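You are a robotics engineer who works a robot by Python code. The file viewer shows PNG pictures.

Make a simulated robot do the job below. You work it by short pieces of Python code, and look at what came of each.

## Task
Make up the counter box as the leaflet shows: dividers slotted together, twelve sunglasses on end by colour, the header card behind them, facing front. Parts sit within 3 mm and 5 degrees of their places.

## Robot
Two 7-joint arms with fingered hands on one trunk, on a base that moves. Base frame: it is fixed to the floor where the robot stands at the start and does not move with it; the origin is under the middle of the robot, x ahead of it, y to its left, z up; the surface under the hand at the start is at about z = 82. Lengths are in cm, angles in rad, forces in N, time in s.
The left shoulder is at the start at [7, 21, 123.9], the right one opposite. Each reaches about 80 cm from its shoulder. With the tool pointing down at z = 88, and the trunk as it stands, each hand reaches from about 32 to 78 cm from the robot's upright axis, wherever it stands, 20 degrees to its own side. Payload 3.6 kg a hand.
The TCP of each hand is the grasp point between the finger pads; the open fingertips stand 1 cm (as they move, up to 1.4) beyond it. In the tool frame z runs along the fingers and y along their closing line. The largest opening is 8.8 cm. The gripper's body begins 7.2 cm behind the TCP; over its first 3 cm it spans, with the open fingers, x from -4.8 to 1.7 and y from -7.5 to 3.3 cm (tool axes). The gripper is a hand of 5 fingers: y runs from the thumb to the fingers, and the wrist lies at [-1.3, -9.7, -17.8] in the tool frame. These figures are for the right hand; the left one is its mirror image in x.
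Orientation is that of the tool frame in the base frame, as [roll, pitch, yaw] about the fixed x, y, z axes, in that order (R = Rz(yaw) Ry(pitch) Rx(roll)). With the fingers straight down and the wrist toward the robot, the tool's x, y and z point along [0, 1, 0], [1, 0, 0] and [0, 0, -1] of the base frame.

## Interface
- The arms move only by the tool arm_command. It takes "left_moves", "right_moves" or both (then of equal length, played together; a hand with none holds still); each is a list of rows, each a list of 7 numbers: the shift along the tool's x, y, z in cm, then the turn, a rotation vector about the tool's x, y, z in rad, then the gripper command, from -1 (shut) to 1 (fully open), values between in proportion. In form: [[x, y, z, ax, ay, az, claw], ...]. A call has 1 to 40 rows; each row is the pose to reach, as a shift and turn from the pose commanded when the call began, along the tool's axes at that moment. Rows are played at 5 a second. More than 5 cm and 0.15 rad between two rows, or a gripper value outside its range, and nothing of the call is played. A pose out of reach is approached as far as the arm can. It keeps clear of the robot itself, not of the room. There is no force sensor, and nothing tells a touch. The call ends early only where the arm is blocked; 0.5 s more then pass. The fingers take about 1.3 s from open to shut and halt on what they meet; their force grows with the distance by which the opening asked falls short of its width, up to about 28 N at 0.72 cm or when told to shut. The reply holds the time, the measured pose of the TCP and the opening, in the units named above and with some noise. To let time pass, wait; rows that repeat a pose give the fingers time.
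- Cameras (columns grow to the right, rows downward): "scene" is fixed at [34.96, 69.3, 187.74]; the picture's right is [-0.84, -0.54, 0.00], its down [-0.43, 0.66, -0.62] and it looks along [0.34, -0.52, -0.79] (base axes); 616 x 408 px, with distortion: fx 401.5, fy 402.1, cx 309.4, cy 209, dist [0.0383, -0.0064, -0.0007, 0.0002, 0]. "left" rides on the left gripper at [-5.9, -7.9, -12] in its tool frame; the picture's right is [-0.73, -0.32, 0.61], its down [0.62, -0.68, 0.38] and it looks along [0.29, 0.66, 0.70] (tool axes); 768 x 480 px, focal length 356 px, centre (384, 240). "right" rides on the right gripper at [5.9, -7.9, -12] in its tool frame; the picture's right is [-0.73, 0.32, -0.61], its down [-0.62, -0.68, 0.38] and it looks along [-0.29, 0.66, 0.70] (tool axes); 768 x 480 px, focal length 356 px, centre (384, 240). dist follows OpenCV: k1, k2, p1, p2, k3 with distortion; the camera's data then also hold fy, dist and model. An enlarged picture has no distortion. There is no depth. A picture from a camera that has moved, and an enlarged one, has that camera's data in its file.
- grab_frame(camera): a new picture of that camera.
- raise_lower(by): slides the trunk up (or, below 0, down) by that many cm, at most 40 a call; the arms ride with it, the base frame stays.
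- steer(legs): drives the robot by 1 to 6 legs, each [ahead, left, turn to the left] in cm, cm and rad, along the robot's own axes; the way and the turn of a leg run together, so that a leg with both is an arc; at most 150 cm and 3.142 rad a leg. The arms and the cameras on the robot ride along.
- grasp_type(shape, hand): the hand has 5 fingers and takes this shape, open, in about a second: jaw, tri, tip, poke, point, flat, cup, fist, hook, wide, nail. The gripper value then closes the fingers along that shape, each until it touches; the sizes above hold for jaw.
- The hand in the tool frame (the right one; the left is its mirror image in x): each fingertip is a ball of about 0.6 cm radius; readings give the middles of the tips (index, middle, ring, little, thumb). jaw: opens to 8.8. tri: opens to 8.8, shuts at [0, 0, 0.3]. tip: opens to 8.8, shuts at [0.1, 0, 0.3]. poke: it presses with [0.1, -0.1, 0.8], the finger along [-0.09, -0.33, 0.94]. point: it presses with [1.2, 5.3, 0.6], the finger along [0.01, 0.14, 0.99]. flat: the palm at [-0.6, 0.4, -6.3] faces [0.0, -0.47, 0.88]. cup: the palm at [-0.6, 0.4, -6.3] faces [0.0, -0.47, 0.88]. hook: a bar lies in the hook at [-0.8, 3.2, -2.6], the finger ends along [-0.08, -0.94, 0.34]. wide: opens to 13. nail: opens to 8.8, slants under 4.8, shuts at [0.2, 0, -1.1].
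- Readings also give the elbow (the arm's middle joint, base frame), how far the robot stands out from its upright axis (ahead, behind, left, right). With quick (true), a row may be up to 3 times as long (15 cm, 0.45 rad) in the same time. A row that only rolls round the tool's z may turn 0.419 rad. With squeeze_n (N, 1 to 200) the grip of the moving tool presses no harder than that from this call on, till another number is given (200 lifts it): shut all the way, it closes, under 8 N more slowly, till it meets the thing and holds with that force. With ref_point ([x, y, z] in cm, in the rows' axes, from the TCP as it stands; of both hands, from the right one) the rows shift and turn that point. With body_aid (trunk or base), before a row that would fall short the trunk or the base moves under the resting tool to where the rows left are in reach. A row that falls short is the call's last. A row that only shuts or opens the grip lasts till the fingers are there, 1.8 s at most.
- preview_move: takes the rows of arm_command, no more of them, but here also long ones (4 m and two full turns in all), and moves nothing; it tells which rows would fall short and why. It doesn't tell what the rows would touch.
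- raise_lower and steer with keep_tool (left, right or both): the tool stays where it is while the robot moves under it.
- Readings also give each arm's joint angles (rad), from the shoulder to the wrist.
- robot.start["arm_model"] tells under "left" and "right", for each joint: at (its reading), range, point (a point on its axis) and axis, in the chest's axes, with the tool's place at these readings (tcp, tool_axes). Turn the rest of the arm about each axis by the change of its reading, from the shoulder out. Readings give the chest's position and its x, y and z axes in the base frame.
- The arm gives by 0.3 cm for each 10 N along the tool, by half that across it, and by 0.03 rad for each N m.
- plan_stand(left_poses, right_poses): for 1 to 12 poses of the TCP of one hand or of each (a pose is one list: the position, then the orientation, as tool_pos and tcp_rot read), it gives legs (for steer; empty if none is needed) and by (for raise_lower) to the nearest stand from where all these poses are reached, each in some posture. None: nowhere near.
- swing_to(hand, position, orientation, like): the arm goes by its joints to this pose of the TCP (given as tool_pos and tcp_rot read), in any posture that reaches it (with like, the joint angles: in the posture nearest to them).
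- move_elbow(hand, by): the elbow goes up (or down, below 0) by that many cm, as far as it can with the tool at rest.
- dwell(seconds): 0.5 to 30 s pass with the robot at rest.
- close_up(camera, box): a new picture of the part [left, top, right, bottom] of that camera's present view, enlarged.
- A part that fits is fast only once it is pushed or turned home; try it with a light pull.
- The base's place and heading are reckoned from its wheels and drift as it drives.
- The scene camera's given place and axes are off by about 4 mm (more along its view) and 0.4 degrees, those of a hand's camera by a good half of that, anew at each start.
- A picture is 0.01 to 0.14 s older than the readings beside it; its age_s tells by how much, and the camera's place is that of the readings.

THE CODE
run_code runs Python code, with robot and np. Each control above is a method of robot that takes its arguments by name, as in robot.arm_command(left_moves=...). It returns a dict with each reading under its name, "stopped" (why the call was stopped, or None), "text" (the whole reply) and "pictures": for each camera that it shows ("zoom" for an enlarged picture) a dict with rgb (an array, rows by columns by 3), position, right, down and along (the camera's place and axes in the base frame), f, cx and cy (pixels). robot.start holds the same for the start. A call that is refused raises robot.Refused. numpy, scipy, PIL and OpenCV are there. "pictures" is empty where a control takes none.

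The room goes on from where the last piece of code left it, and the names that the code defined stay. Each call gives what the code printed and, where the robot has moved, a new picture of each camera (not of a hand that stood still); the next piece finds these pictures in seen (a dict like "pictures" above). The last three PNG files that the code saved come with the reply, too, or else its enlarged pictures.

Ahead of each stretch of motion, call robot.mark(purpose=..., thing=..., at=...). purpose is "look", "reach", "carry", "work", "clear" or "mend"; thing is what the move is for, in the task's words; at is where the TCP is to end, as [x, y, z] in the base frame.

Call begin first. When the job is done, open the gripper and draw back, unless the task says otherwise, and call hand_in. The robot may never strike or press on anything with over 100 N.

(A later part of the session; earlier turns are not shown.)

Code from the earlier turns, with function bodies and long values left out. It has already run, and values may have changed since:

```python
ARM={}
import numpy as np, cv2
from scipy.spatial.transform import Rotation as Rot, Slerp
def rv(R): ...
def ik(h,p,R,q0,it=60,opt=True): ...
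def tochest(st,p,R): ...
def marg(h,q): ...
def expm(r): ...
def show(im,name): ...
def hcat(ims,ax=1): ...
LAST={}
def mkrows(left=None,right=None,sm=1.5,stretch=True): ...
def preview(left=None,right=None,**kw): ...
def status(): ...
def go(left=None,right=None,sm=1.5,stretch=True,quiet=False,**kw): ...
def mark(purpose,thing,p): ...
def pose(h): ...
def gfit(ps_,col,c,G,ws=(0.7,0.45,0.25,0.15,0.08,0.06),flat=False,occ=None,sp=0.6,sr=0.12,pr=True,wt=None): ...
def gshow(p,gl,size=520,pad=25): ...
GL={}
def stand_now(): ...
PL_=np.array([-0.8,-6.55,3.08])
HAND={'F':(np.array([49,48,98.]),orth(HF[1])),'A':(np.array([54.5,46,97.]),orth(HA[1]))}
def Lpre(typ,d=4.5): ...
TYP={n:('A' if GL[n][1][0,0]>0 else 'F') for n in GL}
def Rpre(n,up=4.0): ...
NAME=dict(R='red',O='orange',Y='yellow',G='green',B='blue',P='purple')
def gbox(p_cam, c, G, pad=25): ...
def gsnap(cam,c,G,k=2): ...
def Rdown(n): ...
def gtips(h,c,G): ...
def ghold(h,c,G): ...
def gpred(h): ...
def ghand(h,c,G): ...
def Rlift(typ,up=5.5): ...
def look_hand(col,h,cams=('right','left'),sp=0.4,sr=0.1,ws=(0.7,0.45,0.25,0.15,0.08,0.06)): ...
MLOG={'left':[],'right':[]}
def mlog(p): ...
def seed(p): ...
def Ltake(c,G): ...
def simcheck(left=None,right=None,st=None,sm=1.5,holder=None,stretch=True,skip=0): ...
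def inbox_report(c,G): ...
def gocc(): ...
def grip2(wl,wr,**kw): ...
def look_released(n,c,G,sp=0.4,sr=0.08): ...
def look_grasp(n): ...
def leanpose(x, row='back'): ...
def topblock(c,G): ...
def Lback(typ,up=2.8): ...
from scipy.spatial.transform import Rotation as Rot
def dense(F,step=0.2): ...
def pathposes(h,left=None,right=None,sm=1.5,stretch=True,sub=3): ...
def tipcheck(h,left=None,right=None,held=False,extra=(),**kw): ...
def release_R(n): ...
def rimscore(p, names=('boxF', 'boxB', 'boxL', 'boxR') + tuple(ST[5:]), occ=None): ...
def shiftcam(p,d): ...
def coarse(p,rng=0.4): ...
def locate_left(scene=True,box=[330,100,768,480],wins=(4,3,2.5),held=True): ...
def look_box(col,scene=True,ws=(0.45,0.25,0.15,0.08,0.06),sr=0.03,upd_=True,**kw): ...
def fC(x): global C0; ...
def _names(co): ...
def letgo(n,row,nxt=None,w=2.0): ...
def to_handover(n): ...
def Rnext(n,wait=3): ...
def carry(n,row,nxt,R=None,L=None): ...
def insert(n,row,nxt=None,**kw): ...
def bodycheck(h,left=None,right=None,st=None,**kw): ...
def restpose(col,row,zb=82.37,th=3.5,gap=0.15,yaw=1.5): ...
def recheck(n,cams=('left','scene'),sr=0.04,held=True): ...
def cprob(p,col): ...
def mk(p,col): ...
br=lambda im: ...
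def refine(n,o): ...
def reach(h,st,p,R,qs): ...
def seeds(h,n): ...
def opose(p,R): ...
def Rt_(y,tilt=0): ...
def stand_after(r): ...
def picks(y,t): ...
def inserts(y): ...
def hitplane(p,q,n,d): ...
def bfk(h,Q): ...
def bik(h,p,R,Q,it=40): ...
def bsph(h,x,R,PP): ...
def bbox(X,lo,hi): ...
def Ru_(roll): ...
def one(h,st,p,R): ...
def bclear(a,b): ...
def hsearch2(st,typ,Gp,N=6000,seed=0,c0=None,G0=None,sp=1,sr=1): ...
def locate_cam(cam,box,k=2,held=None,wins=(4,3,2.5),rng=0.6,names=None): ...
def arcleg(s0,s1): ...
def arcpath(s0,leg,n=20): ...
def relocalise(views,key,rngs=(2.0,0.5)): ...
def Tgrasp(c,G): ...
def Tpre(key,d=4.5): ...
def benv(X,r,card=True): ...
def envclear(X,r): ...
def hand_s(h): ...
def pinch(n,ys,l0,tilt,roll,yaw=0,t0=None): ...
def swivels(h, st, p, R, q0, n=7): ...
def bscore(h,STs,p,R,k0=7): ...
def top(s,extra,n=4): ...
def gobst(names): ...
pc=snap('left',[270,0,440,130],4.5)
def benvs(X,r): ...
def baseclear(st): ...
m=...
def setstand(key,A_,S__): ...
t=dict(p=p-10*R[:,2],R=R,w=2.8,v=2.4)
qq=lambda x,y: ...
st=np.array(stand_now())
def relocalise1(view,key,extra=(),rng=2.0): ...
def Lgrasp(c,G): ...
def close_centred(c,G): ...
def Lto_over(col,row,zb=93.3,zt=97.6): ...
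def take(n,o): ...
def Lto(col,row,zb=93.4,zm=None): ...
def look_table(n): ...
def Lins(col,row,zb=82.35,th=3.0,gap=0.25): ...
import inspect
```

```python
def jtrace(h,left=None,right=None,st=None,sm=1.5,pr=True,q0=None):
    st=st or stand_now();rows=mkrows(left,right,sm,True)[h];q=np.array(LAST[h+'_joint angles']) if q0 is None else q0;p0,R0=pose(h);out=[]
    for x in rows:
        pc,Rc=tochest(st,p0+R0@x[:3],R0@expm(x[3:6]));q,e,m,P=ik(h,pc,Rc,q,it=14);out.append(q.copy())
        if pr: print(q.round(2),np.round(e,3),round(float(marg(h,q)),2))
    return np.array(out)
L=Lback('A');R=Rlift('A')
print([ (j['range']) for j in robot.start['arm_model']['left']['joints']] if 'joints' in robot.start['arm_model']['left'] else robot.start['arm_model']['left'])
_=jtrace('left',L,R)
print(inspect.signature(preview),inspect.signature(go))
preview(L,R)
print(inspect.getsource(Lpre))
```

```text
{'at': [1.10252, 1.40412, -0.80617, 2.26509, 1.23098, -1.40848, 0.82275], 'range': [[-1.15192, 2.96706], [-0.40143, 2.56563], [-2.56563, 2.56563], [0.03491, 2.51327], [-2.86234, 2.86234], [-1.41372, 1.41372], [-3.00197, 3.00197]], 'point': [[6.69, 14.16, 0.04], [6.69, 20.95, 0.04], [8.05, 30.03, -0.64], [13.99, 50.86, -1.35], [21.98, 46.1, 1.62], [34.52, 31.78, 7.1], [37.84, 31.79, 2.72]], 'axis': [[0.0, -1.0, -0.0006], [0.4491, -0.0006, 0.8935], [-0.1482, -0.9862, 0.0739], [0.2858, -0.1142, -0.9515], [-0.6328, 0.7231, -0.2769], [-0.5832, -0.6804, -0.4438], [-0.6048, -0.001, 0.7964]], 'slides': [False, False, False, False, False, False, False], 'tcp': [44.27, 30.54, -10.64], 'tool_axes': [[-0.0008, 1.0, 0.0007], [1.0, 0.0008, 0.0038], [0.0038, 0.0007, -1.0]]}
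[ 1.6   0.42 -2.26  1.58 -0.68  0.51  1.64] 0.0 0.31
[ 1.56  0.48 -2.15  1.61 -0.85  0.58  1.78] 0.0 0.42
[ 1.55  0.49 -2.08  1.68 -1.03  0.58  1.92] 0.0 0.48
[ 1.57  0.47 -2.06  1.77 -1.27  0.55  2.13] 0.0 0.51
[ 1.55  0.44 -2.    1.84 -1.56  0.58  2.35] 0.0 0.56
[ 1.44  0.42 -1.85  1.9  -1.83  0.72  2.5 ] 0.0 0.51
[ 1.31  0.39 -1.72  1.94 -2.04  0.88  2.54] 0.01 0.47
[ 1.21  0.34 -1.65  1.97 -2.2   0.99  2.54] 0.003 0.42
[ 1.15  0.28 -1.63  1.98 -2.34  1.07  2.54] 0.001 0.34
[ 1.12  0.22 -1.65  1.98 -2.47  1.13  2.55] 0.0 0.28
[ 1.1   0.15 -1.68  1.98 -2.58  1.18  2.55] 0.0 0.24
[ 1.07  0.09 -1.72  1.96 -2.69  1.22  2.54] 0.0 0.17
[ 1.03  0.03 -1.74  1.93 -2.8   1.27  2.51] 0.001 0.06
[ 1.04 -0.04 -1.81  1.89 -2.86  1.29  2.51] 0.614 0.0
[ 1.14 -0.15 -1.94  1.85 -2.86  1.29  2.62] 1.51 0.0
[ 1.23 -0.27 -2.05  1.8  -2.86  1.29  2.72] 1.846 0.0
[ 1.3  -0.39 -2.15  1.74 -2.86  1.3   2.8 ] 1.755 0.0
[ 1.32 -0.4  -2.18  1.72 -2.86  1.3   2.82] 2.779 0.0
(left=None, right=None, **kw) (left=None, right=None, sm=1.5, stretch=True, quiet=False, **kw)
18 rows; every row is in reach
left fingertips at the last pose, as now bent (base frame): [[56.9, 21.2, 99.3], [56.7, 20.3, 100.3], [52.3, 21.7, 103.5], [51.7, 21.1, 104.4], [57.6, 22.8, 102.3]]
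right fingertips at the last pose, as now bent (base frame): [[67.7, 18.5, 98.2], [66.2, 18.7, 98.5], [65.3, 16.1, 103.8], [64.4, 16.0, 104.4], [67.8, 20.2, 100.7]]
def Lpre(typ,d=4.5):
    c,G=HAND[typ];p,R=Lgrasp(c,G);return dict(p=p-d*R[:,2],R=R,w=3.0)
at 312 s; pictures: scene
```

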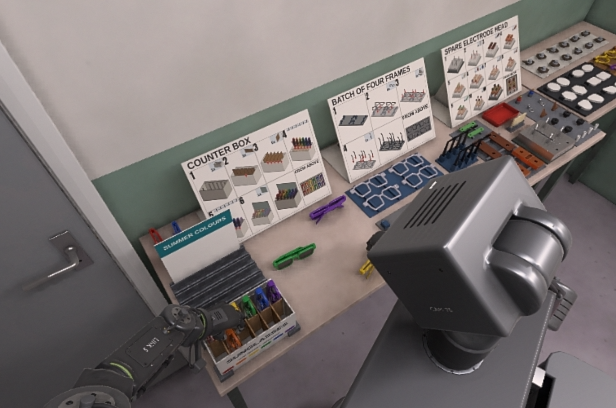

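```python
rows=mkrows(L,R,1.5,True)
r=robot.preview_move(left_moves=np.asarray(rows['left']).tolist(),right_moves=np.asarray(rows['right']).tolist())
print(r.keys());print(r['text'])
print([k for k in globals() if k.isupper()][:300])
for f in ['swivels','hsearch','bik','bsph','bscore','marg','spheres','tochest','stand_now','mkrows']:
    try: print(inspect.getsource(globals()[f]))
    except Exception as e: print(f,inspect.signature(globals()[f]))
```

```text
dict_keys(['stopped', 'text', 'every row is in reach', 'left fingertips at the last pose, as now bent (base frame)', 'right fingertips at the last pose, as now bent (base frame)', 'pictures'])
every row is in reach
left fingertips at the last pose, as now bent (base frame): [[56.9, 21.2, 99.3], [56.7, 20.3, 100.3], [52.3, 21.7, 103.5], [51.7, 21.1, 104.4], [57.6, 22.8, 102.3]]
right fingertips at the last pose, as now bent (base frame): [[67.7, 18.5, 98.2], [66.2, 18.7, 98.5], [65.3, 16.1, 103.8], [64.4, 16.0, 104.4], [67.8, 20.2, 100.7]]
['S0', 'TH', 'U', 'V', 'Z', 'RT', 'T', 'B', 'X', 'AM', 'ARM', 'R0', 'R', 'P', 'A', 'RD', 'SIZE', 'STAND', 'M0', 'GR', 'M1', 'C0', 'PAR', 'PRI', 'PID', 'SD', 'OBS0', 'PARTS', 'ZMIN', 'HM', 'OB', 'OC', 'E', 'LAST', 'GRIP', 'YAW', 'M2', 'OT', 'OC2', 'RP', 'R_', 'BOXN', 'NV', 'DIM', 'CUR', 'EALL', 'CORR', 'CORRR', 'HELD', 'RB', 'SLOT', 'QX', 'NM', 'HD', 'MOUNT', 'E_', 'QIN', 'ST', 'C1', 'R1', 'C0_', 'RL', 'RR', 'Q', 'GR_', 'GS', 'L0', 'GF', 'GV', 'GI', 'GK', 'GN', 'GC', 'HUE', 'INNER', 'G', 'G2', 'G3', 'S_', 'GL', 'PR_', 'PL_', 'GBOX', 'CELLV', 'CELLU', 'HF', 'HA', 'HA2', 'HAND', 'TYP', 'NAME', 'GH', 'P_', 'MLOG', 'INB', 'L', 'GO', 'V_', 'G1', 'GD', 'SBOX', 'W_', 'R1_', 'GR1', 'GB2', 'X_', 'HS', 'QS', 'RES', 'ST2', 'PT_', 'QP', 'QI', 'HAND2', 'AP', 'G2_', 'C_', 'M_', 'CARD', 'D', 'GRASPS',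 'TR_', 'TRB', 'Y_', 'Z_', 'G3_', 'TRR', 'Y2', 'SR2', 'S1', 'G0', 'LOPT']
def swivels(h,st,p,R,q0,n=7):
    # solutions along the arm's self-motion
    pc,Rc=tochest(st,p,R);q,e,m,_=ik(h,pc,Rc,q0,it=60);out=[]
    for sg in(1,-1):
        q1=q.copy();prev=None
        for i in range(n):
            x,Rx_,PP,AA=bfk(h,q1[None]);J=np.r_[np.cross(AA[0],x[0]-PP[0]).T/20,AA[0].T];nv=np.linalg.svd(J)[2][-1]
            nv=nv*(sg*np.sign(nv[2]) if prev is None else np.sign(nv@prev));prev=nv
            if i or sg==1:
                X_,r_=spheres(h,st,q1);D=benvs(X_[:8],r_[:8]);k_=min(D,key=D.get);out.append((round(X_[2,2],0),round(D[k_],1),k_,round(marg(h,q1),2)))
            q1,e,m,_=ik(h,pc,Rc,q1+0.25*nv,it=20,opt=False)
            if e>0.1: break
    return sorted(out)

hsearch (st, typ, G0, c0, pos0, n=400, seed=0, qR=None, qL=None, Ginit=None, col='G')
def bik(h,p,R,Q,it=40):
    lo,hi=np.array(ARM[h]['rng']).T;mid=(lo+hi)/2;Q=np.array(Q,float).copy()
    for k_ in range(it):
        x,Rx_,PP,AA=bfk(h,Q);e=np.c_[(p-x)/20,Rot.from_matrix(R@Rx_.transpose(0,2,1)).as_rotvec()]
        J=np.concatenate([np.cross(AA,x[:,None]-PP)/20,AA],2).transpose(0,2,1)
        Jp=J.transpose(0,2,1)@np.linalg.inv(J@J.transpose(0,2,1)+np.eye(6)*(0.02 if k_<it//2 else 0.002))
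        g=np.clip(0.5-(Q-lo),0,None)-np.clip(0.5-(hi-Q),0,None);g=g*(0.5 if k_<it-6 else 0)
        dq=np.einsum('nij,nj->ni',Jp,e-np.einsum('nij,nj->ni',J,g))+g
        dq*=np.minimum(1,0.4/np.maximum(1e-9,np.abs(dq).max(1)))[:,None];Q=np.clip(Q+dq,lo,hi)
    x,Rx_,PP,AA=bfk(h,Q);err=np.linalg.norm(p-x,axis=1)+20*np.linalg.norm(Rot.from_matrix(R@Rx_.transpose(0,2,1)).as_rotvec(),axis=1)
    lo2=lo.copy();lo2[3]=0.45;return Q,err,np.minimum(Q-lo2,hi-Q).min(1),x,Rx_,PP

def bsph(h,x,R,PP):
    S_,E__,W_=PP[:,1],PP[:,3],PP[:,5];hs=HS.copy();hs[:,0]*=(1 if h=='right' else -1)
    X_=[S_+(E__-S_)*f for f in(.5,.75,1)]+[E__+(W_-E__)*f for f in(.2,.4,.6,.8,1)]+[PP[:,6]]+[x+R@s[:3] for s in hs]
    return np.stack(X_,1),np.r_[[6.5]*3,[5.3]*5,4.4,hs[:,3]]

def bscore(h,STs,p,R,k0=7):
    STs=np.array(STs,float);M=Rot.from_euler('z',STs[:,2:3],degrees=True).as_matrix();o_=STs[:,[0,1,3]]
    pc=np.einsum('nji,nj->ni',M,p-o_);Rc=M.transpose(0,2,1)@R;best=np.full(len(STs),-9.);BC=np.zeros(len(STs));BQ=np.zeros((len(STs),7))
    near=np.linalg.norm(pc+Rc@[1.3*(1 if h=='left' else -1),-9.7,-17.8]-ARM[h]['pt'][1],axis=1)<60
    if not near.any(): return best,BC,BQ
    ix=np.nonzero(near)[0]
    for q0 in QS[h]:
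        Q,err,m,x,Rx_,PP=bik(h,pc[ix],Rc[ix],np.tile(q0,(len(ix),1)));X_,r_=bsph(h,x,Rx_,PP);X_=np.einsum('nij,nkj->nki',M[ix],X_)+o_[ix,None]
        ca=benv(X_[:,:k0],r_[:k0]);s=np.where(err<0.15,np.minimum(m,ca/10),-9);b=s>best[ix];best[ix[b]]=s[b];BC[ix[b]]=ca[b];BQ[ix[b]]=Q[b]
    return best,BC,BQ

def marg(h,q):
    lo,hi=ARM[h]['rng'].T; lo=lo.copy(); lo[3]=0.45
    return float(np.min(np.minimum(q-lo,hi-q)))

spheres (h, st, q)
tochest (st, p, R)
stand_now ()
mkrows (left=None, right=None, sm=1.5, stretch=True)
at 312 s; pictures: scene
```

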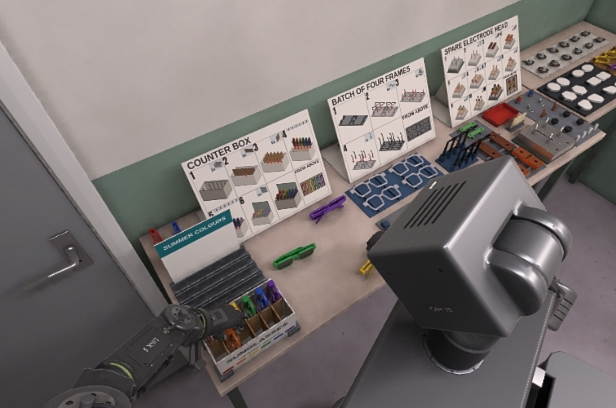

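```python
print(type(MLOG),len(MLOG));
for m in MLOG[-40:]:
    print(m if not isinstance(m,dict) else {k:(np.round(v,2).tolist() if isinstance(v,(np.ndarray,list)) else v) for k,v in m.items()})
st=stand_now();t=Lpre('A')
pc,Rc=tochest(st,t['p'],t['R'])
lo,hi=ARM['left']['rng'].T
Q0=np.random.default_rng(0).uniform(lo,hi,(200,7))
Q_,err,m,x,Rx_,PP=bik('left',pc,Rc,Q0,it=60)
ok=err<0.1
for q,mm,pp in sorted(zip(Q_[ok].round(2).tolist(),m[ok].round(2),PP[ok][:,3].round(0).tolist()))[::4]: print(q,mm,pp)
```

```text
<class 'dict'> 2
Traceback (most recent call last):
  File "code218", line 2, in <module>
    for m in MLOG[-40:]:
             ~~~~^^^^^^
KeyError: slice(-40, None, None)
at 312 s; pictures: none, as the robot has not moved
```

```python
print({k:(type(v),len(v)) for k,v in MLOG.items()})
st=stand_now();t=Lpre('A')
pc,Rc=tochest(st,t['p'],t['R'])
lo,hi=ARM['left']['rng'].T
Q0=np.random.default_rng(0).uniform(lo,hi,(200,7))
Q_,err,m,x,Rx_,PP=bik('left',pc,Rc,Q0,it=60)
ok=err<0.1
for q,mm,pp in sorted(zip(Q_[ok].round(2).tolist(),m[ok].round(2),PP[ok][:,3].round(0).tolist()))[::4]: print(q,mm,pp)
print(LAST['left_elbow'] if 'left_elbow' in LAST else LAST.keys())
```

```text
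{'left': (<class 'list'>, 48), 'right': (<class 'list'>, 45)}
[-0.07, -0.25, -1.19, 1.71, 2.6, 1.02, 1.32] 0.15 [6.0, 11.0, -29.0]
[-0.07, -0.25, -1.19, 1.71, 2.6, 1.02, 1.32] 0.15 [6.0, 11.0, -29.0]
[-0.07, -0.25, -1.19, 1.71, 2.6, 1.02, 1.32] 0.15 [6.0, 11.0, -29.0]
[-0.07, -0.25, -1.19, 1.71, 2.6, 1.02, 1.32] 0.15 [6.0, 11.0, -29.0]
[0.03, -0.22, -1.26, 1.72, -0.51, -1.08, -1.71] 0.19 [9.0, 12.0, -29.0]
[0.05, -0.21, -1.27, 1.72, -0.5, -1.09, -1.69] 0.19 [9.0, 12.0, -29.0]
[0.06, -0.21, -1.28, 1.72, -0.5, -1.09, -1.69] 0.19 [9.0, 12.0, -29.0]
[0.06, -0.21, -1.28, 1.72, -0.5, -1.09, -1.68] 0.2 [9.0, 12.0, -29.0]
[0.07, -0.2, -1.29, 1.72, -0.49, -1.1, -1.67] 0.2 [10.0, 12.0, -29.0]
[0.08, -0.2, -1.29, 1.72, -0.49, -1.1, -1.66] 0.2 [10.0, 12.0, -29.0]
[0.18, -0.18, -1.37, 1.72, -0.44, -1.15, -1.55] 0.23 [13.0, 13.0, -29.0]
[0.32, -0.16, -1.47, 1.72, -0.38, -1.21, -1.41] 0.21 [16.0, 13.0, -28.0]
[0.38, -0.15, -1.52, 1.72, -0.35, -1.23, -1.35] 0.18 [18.0, 14.0, -28.0]
[0.42, -0.15, -1.54, 1.72, -0.33, -1.24, -1.31] 0.17 [19.0, 14.0, -27.0]
[59.71, 76.69, 133.8]
at 312 s; pictures: none, as the robot has not moved
```

```python
def fkw(h,q,st=None):
    st=st or stand_now();x,Rx_,PP,AA=bfk(h,np.array(q)[None]);M=Rot.from_euler('z',st[2],degrees=True).as_matrix()
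    return M@x[0]+np.array([st[0],st[1],st[3]]),M@Rx_[0]
print(stand_now())
q0=np.array(LAST['left_joint angles']);print(fkw('left',q0)[0],pose('left')[0])
q1=np.array([0.18,-0.18,-1.37,1.72,-0.44,-1.15,-1.55])
PPs=pathposes('left',L,R,sub=1)
for t_ in np.linspace(0,1,11):
    p,R__=fkw('left',q0+(q1-q0)*t_)
    d=[np.linalg.norm(rv(R__@r_.T)) for _,r_ in PPs];i=int(np.argmin(d))
    print(round(t_,1),p.round(1),R__[:,2].round(2),R__[:,1].round(2),'nearest',i,PPs[i][0].round(1),np.degrees(rv(R__@PPs[i][1].T)).round(0))
print([m for m in MLOG['left'][-3:]])
```

```text
(np.float64(5.304593995391279), np.float64(52.41458796589965), np.float64(23.28948820873757), np.float64(133.63))
[45.06 72.67 96.25] [45.3  72.49 96.19]
0.0 [45.1 72.7 96.3] [ 0.09  0.   -1.  ] [ 0.05 -1.    0.  ] nearest 0 [45.3 72.5 96.2] [0. 0. 0.]
0.1 [45.8 65.5 94.2] [ 0.32 -0.12 -0.94] [-0.14 -0.99  0.08] nearest 5 [ 45.1  66.6 101.3] [-12.  -2.  -6.]
0.2 [46.2 58.5 93.5] [ 0.51 -0.24 -0.82] [-0.29 -0.95  0.09] nearest 7 [ 44.9  62.1 102.4] [-20.  -5. -12.]
0.3 [46.2 52.3 94.2] [ 0.68 -0.32 -0.66] [-0.37 -0.93  0.06] nearest 9 [ 44.8  58.3 102.2] [-27.  -8. -17.]
0.4 [46.2 47.1 95.8] [ 0.81 -0.33 -0.48] [-0.38 -0.92 -0.01] nearest 11 [ 44.7  54.5 101.9] [-31. -10. -19.]
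0.5 [46.2 43.4 97.9] [ 0.91 -0.29 -0.31] [-0.33 -0.94 -0.1 ] nearest 13 [ 44.5  50.7 101.7] [-33. -11. -18.]
0.6 [ 46.3  41.2 100. ] [ 0.96 -0.2  -0.17] [-0.23 -0.95 -0.2 ] nearest 14 [ 44.5  48.8 101.5] [-30. -15. -16.]
0.7 [ 46.2  40.2 101.6] [ 0.99 -0.08 -0.09] [-0.11 -0.94 -0.32] nearest 16 [ 44.3  45.  101.3] [-28. -11. -11.]
0.8 [ 46.   40.3 102.5] [ 1.    0.02 -0.05] [-0.01 -0.89 -0.46] nearest 17 [ 44.3  43.3 101.2] [-21.  -9.  -6.]
0.9 [ 45.4  41.1 102.4] [ 0.99  0.1  -0.07] [ 0.04 -0.79 -0.61] nearest 17 [ 44.3  43.3 101.2] [-11.  -7.  -2.]
1.0 [ 44.1  42.3 101.4] [ 0.98  0.14 -0.15] [-0.01 -0.66 -0.75] nearest 18 [ 44.3  42.6 101.1] [-1.  0. -0.]
[array([ -6.  ,  -7.95, -12.03,  -0.  ,  -0.  ,   0.  ]), array([ -5.8 ,  -8.  , -12.05,  -0.  ,  -0.  ,   0.  ]), array([ -5.8 ,  -8.  , -12.04,  -0.  ,  -0.  ,   0.  ])]
at 312 s; pictures: none, as the robot has not moved
```

```python
def LbackJ(typ,q1,up=2.8,ts=(0.25,0.6),fs=(0.3,0.68)):
    p0,R0=pose('left');t=Lpre(typ);q0=np.array(LAST['left_joint angles']);pc,Rc=tochest(stand_now(),t['p'],t['R']);q1=ik('left',pc,Rc,np.array(q1),it=40)[0]
    w=[dict(p=p0+[0,0,up],v=2.0)]
    for t_,f in zip(ts,fs):
        pm=p0+f*(t['p']-p0);pm[2]=max(p0[2]+up+3.5-(1.0 if f>0.5 else 0),pm[2]);w.append(dict(p=pm,R=fkw('left',q0+(q1-q0)*t_)[1],w=3.0))
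    return w+[t]
QA_L=np.array([0.18,-0.18,-1.37,1.72,-0.44,-1.15,-1.55])
L=LbackJ('A',QA_L);R=Rlift('A');_=jtrace('left',L,R);s=simcheck(L,R,holder='right');t_=tipcheck('left',L,R);preview(L,R)
```

```text
[ 1.6   0.42 -2.26  1.59 -0.68  0.51  1.64] 0.0 0.31
[ 1.57  0.48 -2.15  1.63 -0.85  0.57  1.77] 0.0 0.42
[ 1.51  0.54 -2.03  1.68 -1.01  0.58  1.82] 0.009 0.53
[ 1.43  0.58 -1.93  1.74 -1.15  0.57  1.8 ] 0.006 0.64
[ 1.34  0.61 -1.83  1.79 -1.25  0.56  1.75] 0.004 0.72
[ 1.26  0.63 -1.74  1.83 -1.32  0.54  1.68] 0.002 0.68
[ 1.18  0.63 -1.67  1.86 -1.37  0.53  1.58] 0.001 0.65
[ 1.11  0.63 -1.61  1.89 -1.43  0.5   1.5 ] 0.001 0.62
[ 1.05  0.62 -1.6   1.94 -1.67  0.43  1.59] 0.003 0.57
[ 0.88  0.59 -1.49  1.98 -2.    0.44  1.71] 0.005 0.53
[ 0.66  0.53 -1.32  2.   -2.23  0.5   1.66] 0.006 0.52
[ 0.44  0.44 -1.18  1.99 -2.36  0.53  1.49] 0.006 0.5
[ 0.26  0.34 -1.07  1.97 -2.43  0.52  1.26] 0.005 0.44
[ 0.1   0.22 -0.97  1.95 -2.51  0.57  1.07] 0.004 0.35
[-0.04  0.07 -0.9   1.95 -2.72  0.7   0.98] 0.002 0.14
[-0.17 -0.09 -0.86  1.94 -2.86  0.8   0.87] 1.816 0.0
[-0.3  -0.24 -0.85  1.92 -2.86  0.86  0.77] 7.462 0.0
[-0.27 -0.25 -0.97  1.93 -2.86  0.94  0.94] 14.384 0.0
[ 0.16 -0.12 -1.34  1.92 -2.86  1.2   1.53] 18.525 0.0
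[ 1.05 -0.28 -2.    1.74 -2.86  1.35  2.51] 6.684 0.0
sim min [Lmarg Lenv Rmarg Renv self g-hand g-env] [ 0.    2.14  0.1   5.48 10.92  2.94  0.  ] at [15  0 15  0 16 18  0] of 20
left tips/held vs standing pairs: min [0.17] at [2] of 61 start [0.22]
20 rows; every row is in reach
left fingertips at the last pose, as now bent (base frame): [[56.9, 21.2, 99.3], [56.7, 20.3, 100.3], [52.3, 21.7, 103.5], [51.7, 21.1, 104.4], [57.6, 22.8, 102.3]]
right fingertips at the last pose, as now bent (base frame): [[67.7, 18.5, 98.2], [66.2, 18.7, 98.5], [65.3, 16.1, 103.8], [64.4, 16.0, 104.4], [67.8, 20.2, 100.7]]
at 312 s; pictures: scene
```

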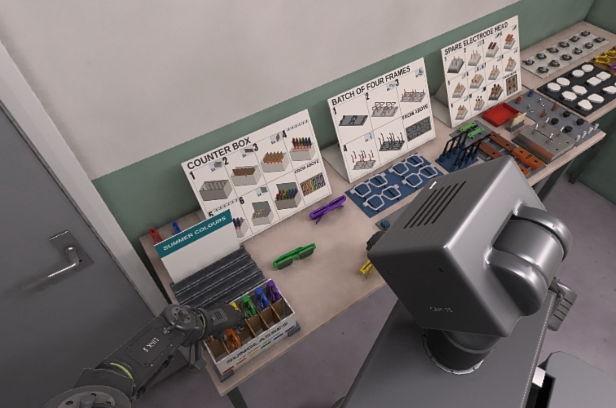

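```python
def Lback2(typ,up=2.8,fR=0.25,dR=(0,0,0),dp=(0,0,0),f=0.3):
    p0,R0=pose('left');t=Lpre(typ);Rm=expm(np.radians(dR))@Slerp([0,1],Rot.from_matrix([R0,t['R']]))(fR).as_matrix()
    pm=p0+f*(t['p']-p0);pm[2]=max(p0[2]+up+3.5,pm[2])
    return [dict(p=p0+[0,0,up],v=2.0),dict(p=pm+np.array(dp),R=Rm,w=3.0),t]
res=[]
for fR in (0.15,0.25,0.4):
  for dR in [(0,0,0),(10,0,0),(-10,0,0),(0,10,0),(0,-10,0),(0,0,10),(0,0,-10)]:
    for dp in [(0,0,0),(4,0,0)]:
        L=Lback2('A',fR=fR,dR=dR,dp=dp);Qs=jtrace('left',L,R,pr=False)
        res.append((round(min(marg('left',q) for q in Qs),2),fR,dR,dp,Qs[:,4].min().round(2),Qs[:,4].max().round(2),np.abs(np.diff(Qs,axis=0)).max().round(2),len(Qs)))
for r_ in sorted(res,reverse=True)[:15]: print(r_)
```

```text
(0.0, 0.4, (10, 0, 0), (4, 0, 0), np.float64(-2.86), np.float64(-0.68), np.float64(0.23), 18)
(0.0, 0.4, (10, 0, 0), (0, 0, 0), np.float64(-2.86), np.float64(-0.68), np.float64(0.26), 18)
(0.0, 0.4, (0, 10, 0), (4, 0, 0), np.float64(-2.86), np.float64(-0.68), np.float64(0.19), 18)
(0.0, 0.4, (0, 10, 0), (0, 0, 0), np.float64(-2.86), np.float64(-0.68), np.float64(0.22), 18)
(0.0, 0.4, (0, 0, 10), (4, 0, 0), np.float64(-2.86), np.float64(-0.68), np.float64(0.31), 18)
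(0.0, 0.4, (0, 0, 10), (0, 0, 0), np.float64(-2.86), np.float64(-0.68), np.float64(0.36), 18)
(0.0, 0.4, (0, 0, 0), (4, 0, 0), np.float64(-2.86), np.float64(-0.68), np.float64(0.23), 18)
(0.0, 0.4, (0, 0, 0), (0, 0, 0), np.float64(-2.86), np.float64(-0.68), np.float64(0.26), 18)
(0.0, 0.4, (0, 0, -10), (4, 0, 0), np.float64(-2.86), np.float64(-0.68), np.float64(0.21), 18)
(0.0, 0.4, (0, 0, -10), (0, 0, 0), np.float64(-2.86), np.float64(-0.68), np.float64(0.2), 18)
(0.0, 0.4, (0, -10, 0), (4, 0, 0), np.float64(-2.86), np.float64(-0.68), np.float64(0.26), 18)
(0.0, 0.4, (0, -10, 0), (0, 0, 0), np.float64(-2.86), np.float64(-0.68), np.float64(0.29), 18)
(0.0, 0.4, (-10, 0, 0), (4, 0, 0), np.float64(-2.86), np.float64(-0.68), np.float64(0.23), 18)
(0.0, 0.4, (-10, 0, 0), (0, 0, 0), np.float64(-2.86), np.float64(-0.68), np.float64(0.27), 18)
(0.0, 0.25, (10, 0, 0), (4, 0, 0), np.float64(-2.86), np.float64(-0.68), np.float64(0.22), 18)
at 312 s; pictures: none, as the robot has not moved
```

```python
def to_handover(n,L=None,R=None):
    typ=TYP[n];L=L or Lback(typ);R=R or Rlift(typ)
    s=simcheck(L,R,holder='right');t_=tipcheck('left',L,R)
    assert t_.min()>min(0.1,t_[0,0]-0.06) and s[:,4].min()>3 and s[:,5].min()>1.5
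    rows=mkrows(L,R,1.5,True);r=robot.preview_move(left_moves=np.asarray(rows['left']).tolist(),right_moves=np.asarray(rows['right']).tolist());assert 'every row is in reach' in r['text'],r['text']
    mark('carry',NAME[n[0]]+' sunglasses to the hand-over',R[-1]['p'])
    go(L,R);o,P_=look_hand(n[0],'right');print('L-R',(o['left'][0]-o['right'][0]).round(2),'off plan',(o['right'][0]-HAND[typ][0]).round(2),np.degrees(rv(o['right'][1]@HAND[typ][1].T)).round(1));return o
o=to_handover('Y2')
```

```text
sim min [Lmarg Lenv Rmarg Renv self g-hand g-env] [0.   2.01 0.09 5.58 8.71 2.97 0.  ] at [13  0 13  0 17 16  0] of 18
left tips/held vs standing pairs: min [0.17] at [2] of 55 start [0.22]
t 318.0
left [ 44.54  42.78 101.09] y [-0.023, -0.657, -0.753] z [0.976, 0.149, -0.159] w 2.71 q [1.351, -0.386, -2.094, 1.801, -2.882, 1.339, 2.766]
right [54.94 44.15 99.68] y [-0.07, -0.671, -0.738] z [-0.247, 0.729, -0.639] w 1.6 q [0.949, 1.22, -1.213, 1.859, 1.611, -1.386, 2.431]
gfit [('right', '201/260', 0.026)] moved [0.12, 0.06, -0.0] [-1.8, 0.4, 0.1] sd [0.02, 0.01, 0.03] [0.3, 0.4, 0.2]
gfit [('left', '156/260', 0.036)] moved [0.11, 0.12, -0.36] [0.2, 3.4, 0.3] sd [0.07, 0.02, 0.02] [0.3, 0.1, 0.2]
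L-R [-0.04  0.12 -0.32] off plan [ 0.05  0.   -0.09] [-1.9  0.4  0.3]
at 318 s; pictures: scene, right, left, a.png
```

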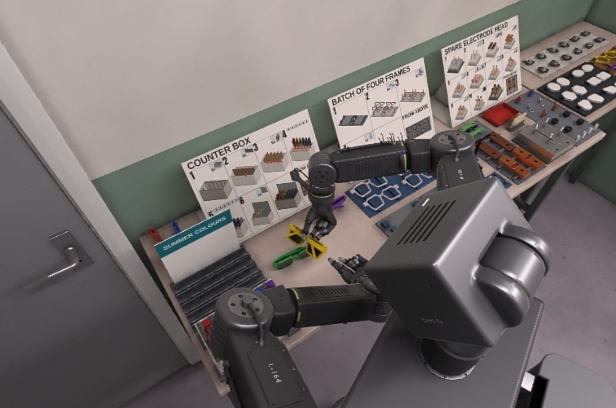

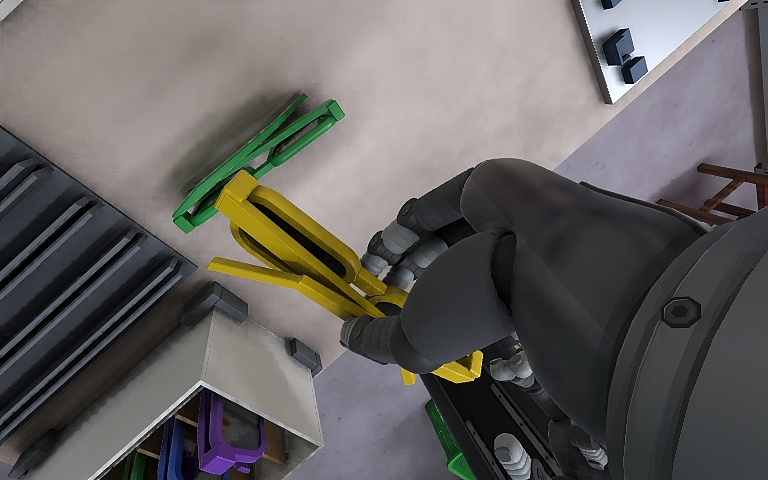

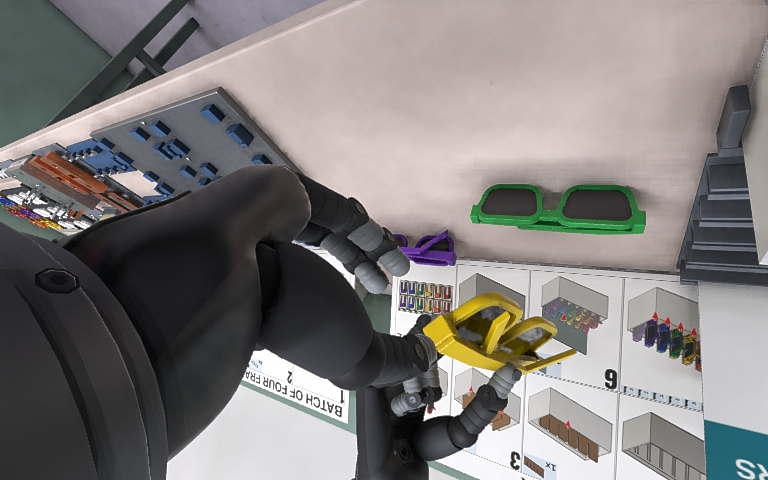

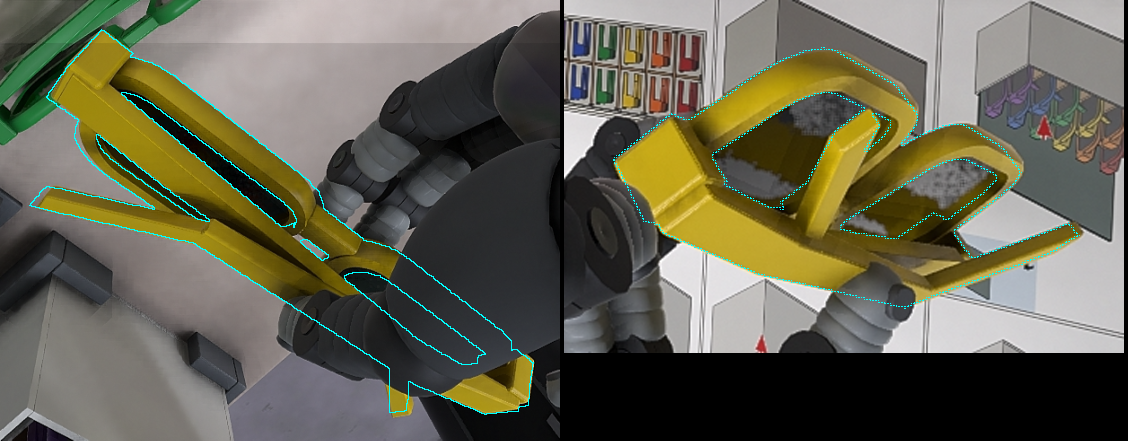

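```python
def refine3(n,o):
    col=n[0];pl=gsnap('left',*o['left'],2);pl['hm']='half';ps=gsnap('scene',*o['left'],4);W_=(0.45,0.3,0.2,0.15,0.1,0.08,0.06)
    c,G,_=gfit([pl],col,*o['left'],sp=0.3,sr=0.04,ws=W_);print('left only top end',(c+G@PL_).round(2),'right',(o['right'][0]+o['right'][1]@PL_).round(2));a=(c,G)
    c,G,_=gfit([pl,ps],col,c,G,sp=0.3,sr=0.04,ws=W_);print('left+scene top end',(c+G@PL_).round(2))
    o['left']=a;o['ls']=(c,G)
    show(hcat([gshow(pl,[a],420),gshow(ps,[a],420,60)]),'a.png')
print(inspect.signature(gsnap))
refine3('Y2',o)
L=Ltake(*o['left']);_=jtrace('left',L);preview(L)
```

```text
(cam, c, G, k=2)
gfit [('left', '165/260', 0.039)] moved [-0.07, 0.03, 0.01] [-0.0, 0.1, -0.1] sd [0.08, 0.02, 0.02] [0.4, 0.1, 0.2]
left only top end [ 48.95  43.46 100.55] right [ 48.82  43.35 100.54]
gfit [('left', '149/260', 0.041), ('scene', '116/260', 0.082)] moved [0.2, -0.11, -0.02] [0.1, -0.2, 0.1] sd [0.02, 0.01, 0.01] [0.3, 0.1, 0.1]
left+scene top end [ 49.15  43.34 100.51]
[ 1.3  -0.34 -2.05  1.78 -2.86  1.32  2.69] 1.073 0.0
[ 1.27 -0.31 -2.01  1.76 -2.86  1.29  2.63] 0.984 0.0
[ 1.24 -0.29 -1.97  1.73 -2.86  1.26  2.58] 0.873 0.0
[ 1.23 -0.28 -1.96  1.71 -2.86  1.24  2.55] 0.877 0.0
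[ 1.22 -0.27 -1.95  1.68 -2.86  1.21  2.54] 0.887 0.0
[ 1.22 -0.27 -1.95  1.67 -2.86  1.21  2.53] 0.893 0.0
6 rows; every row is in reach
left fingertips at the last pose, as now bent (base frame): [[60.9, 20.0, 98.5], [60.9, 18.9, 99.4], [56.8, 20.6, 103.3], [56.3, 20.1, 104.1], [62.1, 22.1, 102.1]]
at 318 s; pictures: scene, a.png
```

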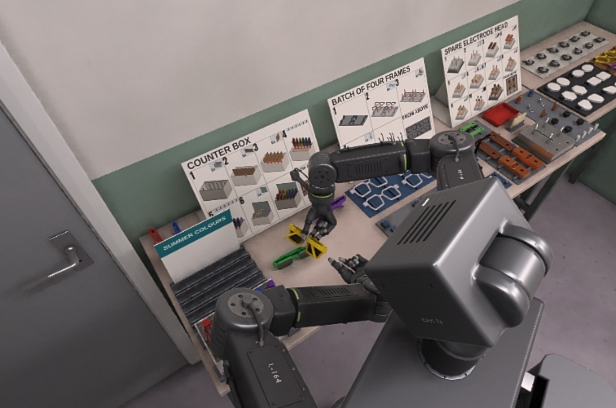

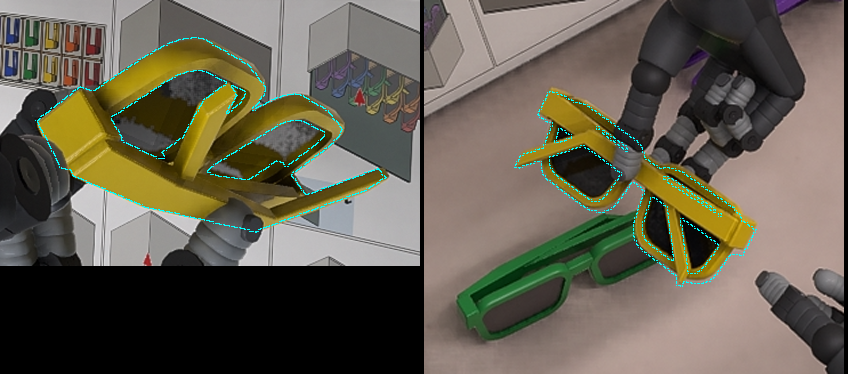

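```python
take('Y2',o);print(status())
```

```text
gfit [('left', '164/260', 0.037)] moved [0.16, 0.0, 0.04] [0.0, 2.3, -0.3] sd [0.06, 0.02, 0.02] [0.3, 0.1, 0.2]
off [ 0.07 -0.29  0.43]
w 0.88
left [ 49.05  43.62 100.74] y [-0.043, -0.672, -0.739] z [0.968, 0.155, -0.198] w 0.88 q [1.304, -0.312, -2.018, 1.684, -2.868, 1.194, 2.635]
right [54.99 44.3  99.61] y [-0.071, -0.671, -0.738] z [-0.245, 0.729, -0.64] w 1.61 q [0.946, 1.218, -1.211, 1.855, 1.609, -1.386, 2.428]
None
at 322 s; pictures: scene, left, 1116_zoom.png
```

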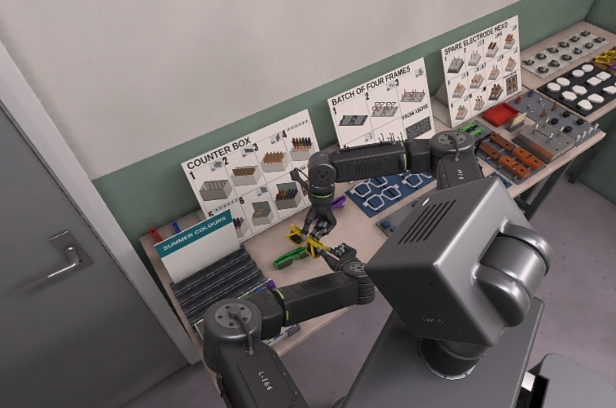

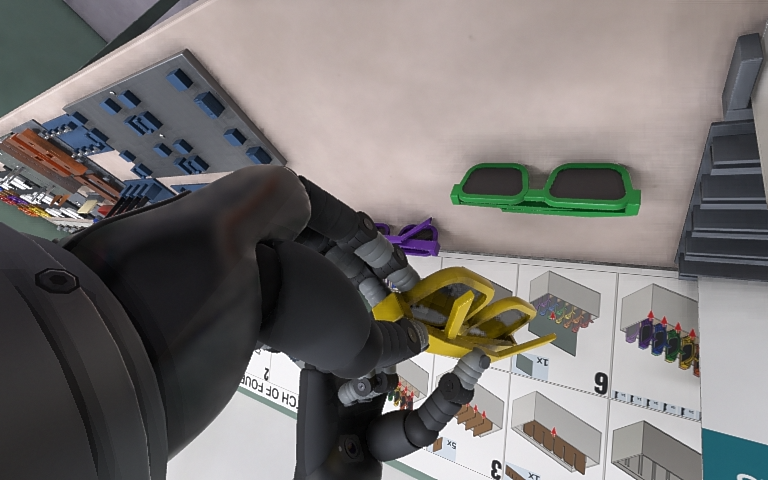

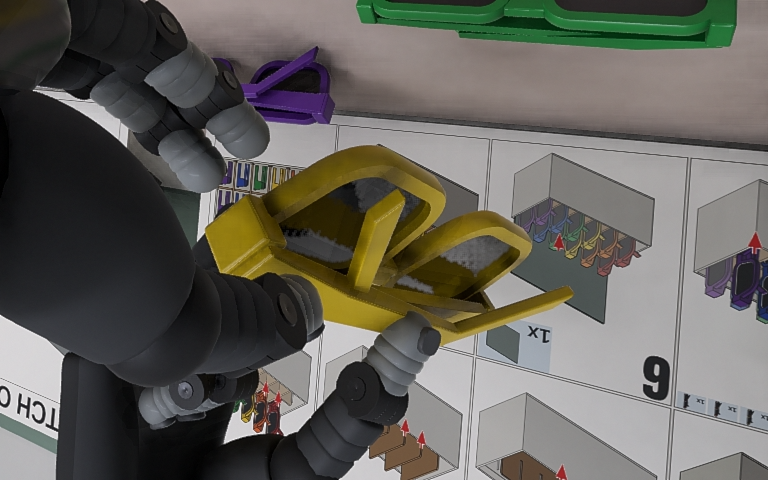

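```python
o=release_R('Y2')
L=Lto('Y','front',93.6);R=Rnext('G1');print(TYP['G1'],GL['G1'][0])
_=jtrace('left',L,R);s=simcheck(L,R,holder='left');t_=tipcheck('left',L,R,held=True);preview(L,R)
```

```text
gfit [('left', '143/260', 0.031)] moved [-0.04, 0.1, -0.19] [2.7, 3.4, -2.6] sd [0.08, 0.02, 0.03] [0.4, 0.2, 0.2]
gfit [('right', '209/260', 0.028)] moved [-0.15, -0.09, 0.28] [-1.1, -0.4, 0.4] sd [0.02, 0.02, 0.06] [0.2, 0.6, 0.2]
tips [[0.36, -6.09, 2.28], [0.61, -6.32, 3.82], [-1.93, -6.5, 2.99]] w 0.69
F [59.69 45.42 82.17]
[ 1.24 -0.28 -1.97  1.68 -2.86  1.2   2.56] 0.912 0.0
[ 1.22 -0.26 -1.94  1.69 -2.86  1.22  2.53] 0.796 0.0
[ 1.14 -0.21 -1.83  1.74 -2.86  1.27  2.46] 0.003 0.0
[ 1.16 -0.17 -1.77  1.79 -2.76  1.3   2.5 ] 0.0 0.11
[ 1.2  -0.14 -1.73  1.84 -2.64  1.31  2.57] 0.001 0.1
[ 1.26 -0.1  -1.7   1.88 -2.51  1.3   2.65] 0.002 0.11
[ 1.33 -0.07 -1.68  1.92 -2.38  1.27  2.74] 0.003 0.15
[ 1.41 -0.02 -1.68  1.94 -2.24  1.21  2.83] 0.004 0.17
[ 1.49  0.03 -1.68  1.97 -2.11  1.14  2.89] 0.001 0.11
[ 1.52  0.08 -1.66  1.98 -1.98  1.09  2.93] 0.0 0.07
[ 1.55  0.14 -1.66  1.99 -1.86  1.05  2.94] 0.0 0.06
[ 1.57  0.24 -1.67  1.99 -1.75  0.99  2.89] 0.001 0.11
[ 1.58  0.33 -1.69  1.97 -1.63  0.94  2.79] 0.001 0.21
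[ 1.59  0.42 -1.72  1.93 -1.49  0.9   2.67] 0.001 0.33
[ 1.6   0.48 -1.75  1.88 -1.37  0.89  2.54] 0.001 0.46
[ 1.61  0.51 -1.78  1.84 -1.3   0.89  2.45] 0.001 0.53
[ 1.63  0.52 -1.8   1.82 -1.27  0.88  2.41] 0.0 0.54
sim min [Lmarg Lenv Rmarg Renv self g-hand g-env] [ 0.   11.94  0.03  5.07  4.65  0.74  1.05] at [ 0 16  2 16  0  0 16] of 17
left tips/held vs standing pairs: min [10.23  0.91] at [51 51] of 52 start [13.47 11.12]
17 rows; every row is in reach
left fingertips at the last pose, as now bent (base frame): [[66.6, 45.0, 106.6], [68.0, 44.4, 106.8], [69.2, 45.1, 112.7], [70.1, 44.8, 113.3], [68.0, 47.0, 107.0]]
right fingertips at the last pose, as now bent (base frame): [[75.6, 17.5, 89.4], [74.9, 16.3, 89.5], [71.6, 16.4, 94.5], [71.1, 15.5, 95.1], [70.8, 19.2, 89.6]]
at 323 s; pictures: scene, right, a.png
```

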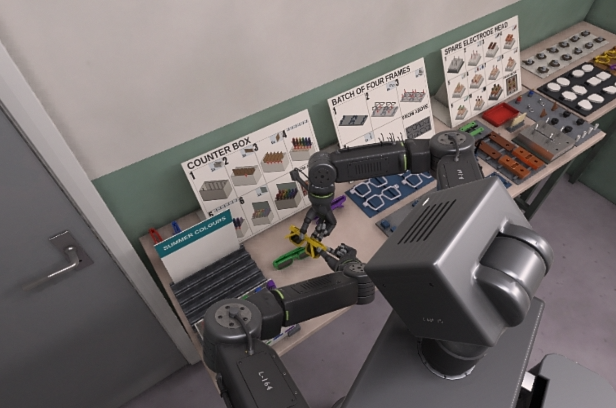

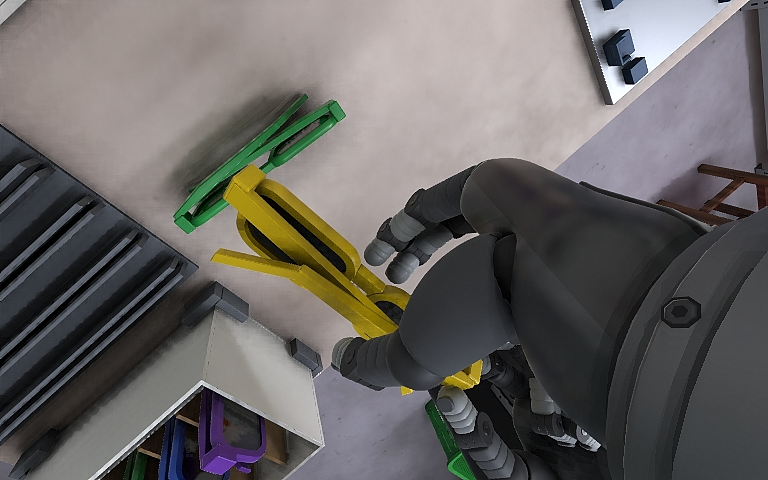

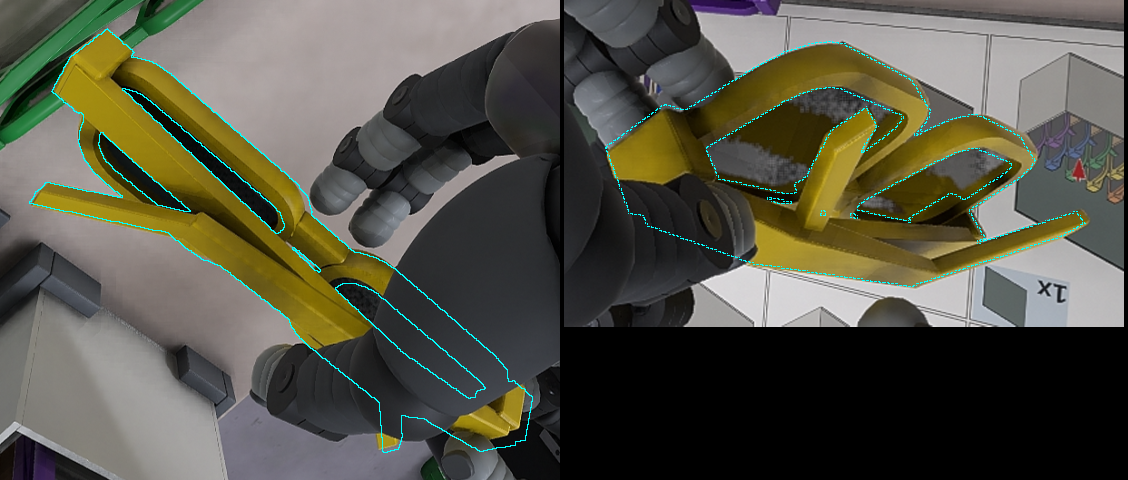

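```python
def inreach(L=None,R=None):
    rows=mkrows(L,R,1.5,True);r=robot.preview_move(**{h+'_moves':np.asarray(rows[h]).tolist() for h in rows});assert 'every row is in reach' in r['text'],r['text']
def carry(n,row,nxt,R=None,L=None):
    L=L or Lto(n[0],row,93.2 if row=='back' else 93.6);R=R or Rnext(nxt)
    s=simcheck(L,R,holder='left');t_=tipcheck('left',L,R,held=True)
    assert t_[:,1].min()>0.6 and s[:,4].min()>3 and s[:,5].min()>0.3 and s[:,6].min()>0.4 and s[:,[1,3]].min()>1.5
    inreach(L,R)
    mark('carry',NAME[n[0]]+' sunglasses over the %s %s cell'%(row,NAME[n[0]])+(' (right hand goes to the %s pair)'%NAME[nxt[0]] if nxt else ''),L[-1]['p'])
    go(L,R)
    if nxt: p=look_table(nxt);im1=gshow(p,[GL[nxt]],420)
    P=look_box(n[0])
    if nxt: show(im1,'b.png')
carry('Y2','front','G1')
```

```text
sim min [Lmarg Lenv Rmarg Renv self g-hand g-env] [ 0.   11.94  0.03  5.07  4.65  0.74  1.05] at [ 0 16  2 16  0  0 16] of 17
left tips/held vs standing pairs: min [10.23  0.91] at [51 51] of 52 start [13.47 11.12]
t 327.3
left [ 45.34  68.78 107.23] y [0.117, -0.989, -0.094] z [0.069, 0.102, -0.992] w 0.68 q [1.278, 0.531, -1.37, 1.836, -1.538, 1.187, 2.478]
right [60.68 45.22 89.73] y [0.997, -0.076, -0.001] z [-0.001, 0.001, -1.0] w 3.32 q [1.246, 0.986, -1.958, 1.899, 0.408, -1.14, 1.908]
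gfit [('right', '189/260', 0.034)] moved [-0.24, 0.0, -0.0] [0.0, -0.0, 0.2] sd [0.02, 0.01, 0.03] [0.0, 0.0, 0.1]
G1 [59.45 45.42 82.17] f [-0.997, 0.076, -0.0]
box edges [18, 12] rms 0.42 corr [0.24 0.01 0.11] [47.97, 67.617, 0.013]
by the hand: centre [ -3.37   1.86 100.57] low part u -5.31..-0.97 v 0.61..3.00 zmin 93.57 rot [-0.4 -2.1  1.6]
gfit [('left', '134/260', 0.042), ('scene', '113/260', 0.057)] moved [-0.01, -0.02, -0.22] [0.5, 0.3, 0.5] sd [0.01, 0.01, 0.04] [0.1, 0.1, 0.3]
centre [ -3.38   1.84 100.35] low part u -5.32..-1.00 v 0.60..3.02 zmin 93.35 rot [ 0.1 -1.8  2.2]
at 327 s; pictures: scene, right, left, a.png, b.png
```

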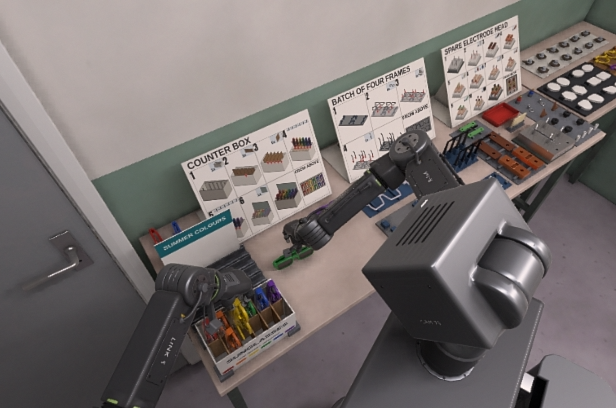

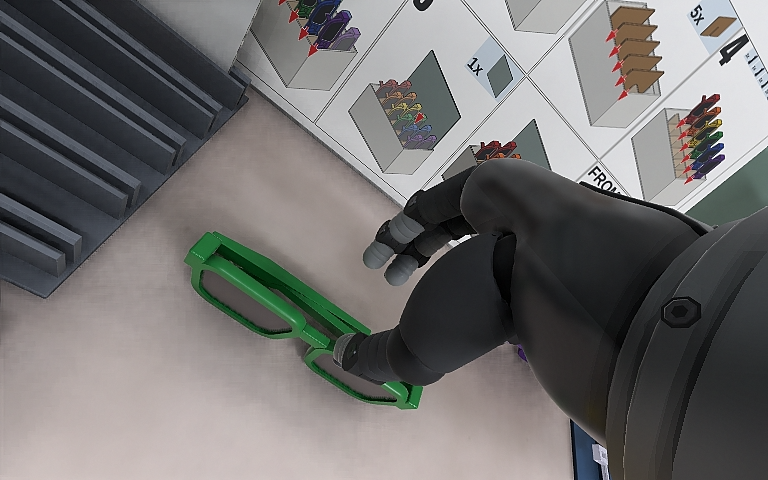

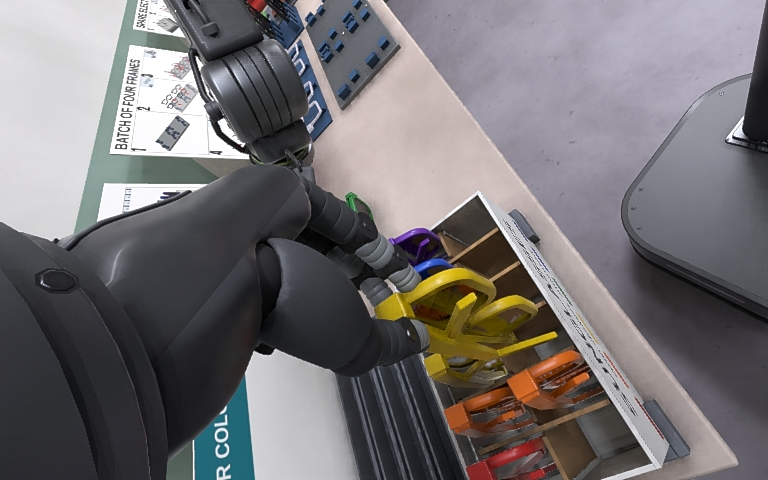

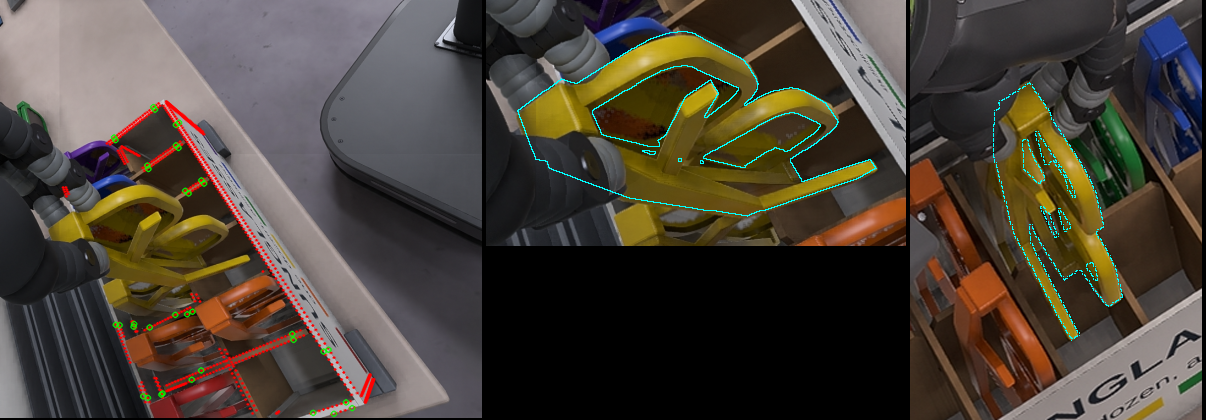

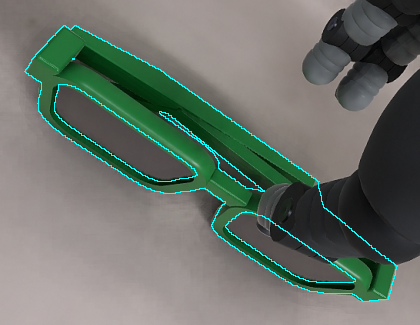

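```python
P=insert('Y2','front','G1')
```

```text
left tips/held vs standing pairs: min [0.87 0.57] at [27  6] of 31 start [10.18  0.85]
t 329.7
left [45.3  68.71 96.24] y [0.103, -0.991, -0.09] z [0.086, 0.099, -0.991] w 0.82 q [1.091, 0.504, -1.464, 1.719, -1.686, 1.025, 2.34]
right [60.6  45.33 85.6 ] y [0.997, -0.078, -0.002] z [-0.002, -0.001, -1.0] w 3.32 q [1.152, 0.922, -1.953, 1.789, 0.344, -1.089, 1.96]
box edges [12, 10] rms 0.61 corr [ 0.23 -0.05  0.11] [47.968, 67.616, 0.012]
by the hand: centre [-3.33  1.63 89.33] low part u -5.25..-0.88 v 0.41..2.79 zmin 82.34 rot [ 0.1 -2.7  1.5]
gfit [('left', '110/260', 0.034), ('scene', '97/244', 0.054)] moved [-0.08, 0.02, -0.07] [0.4, 1.5, 2.1] sd [0.03, 0.01, 0.03] [0.1, 0.3, 0.2]
centre [-3.42  1.63 89.28] low part u -5.41..-1.08 v 0.36..2.88 zmin 82.26 rot [ 0.6 -1.1  3.6]
at 330 s; pictures: scene, right, left, a.png
```

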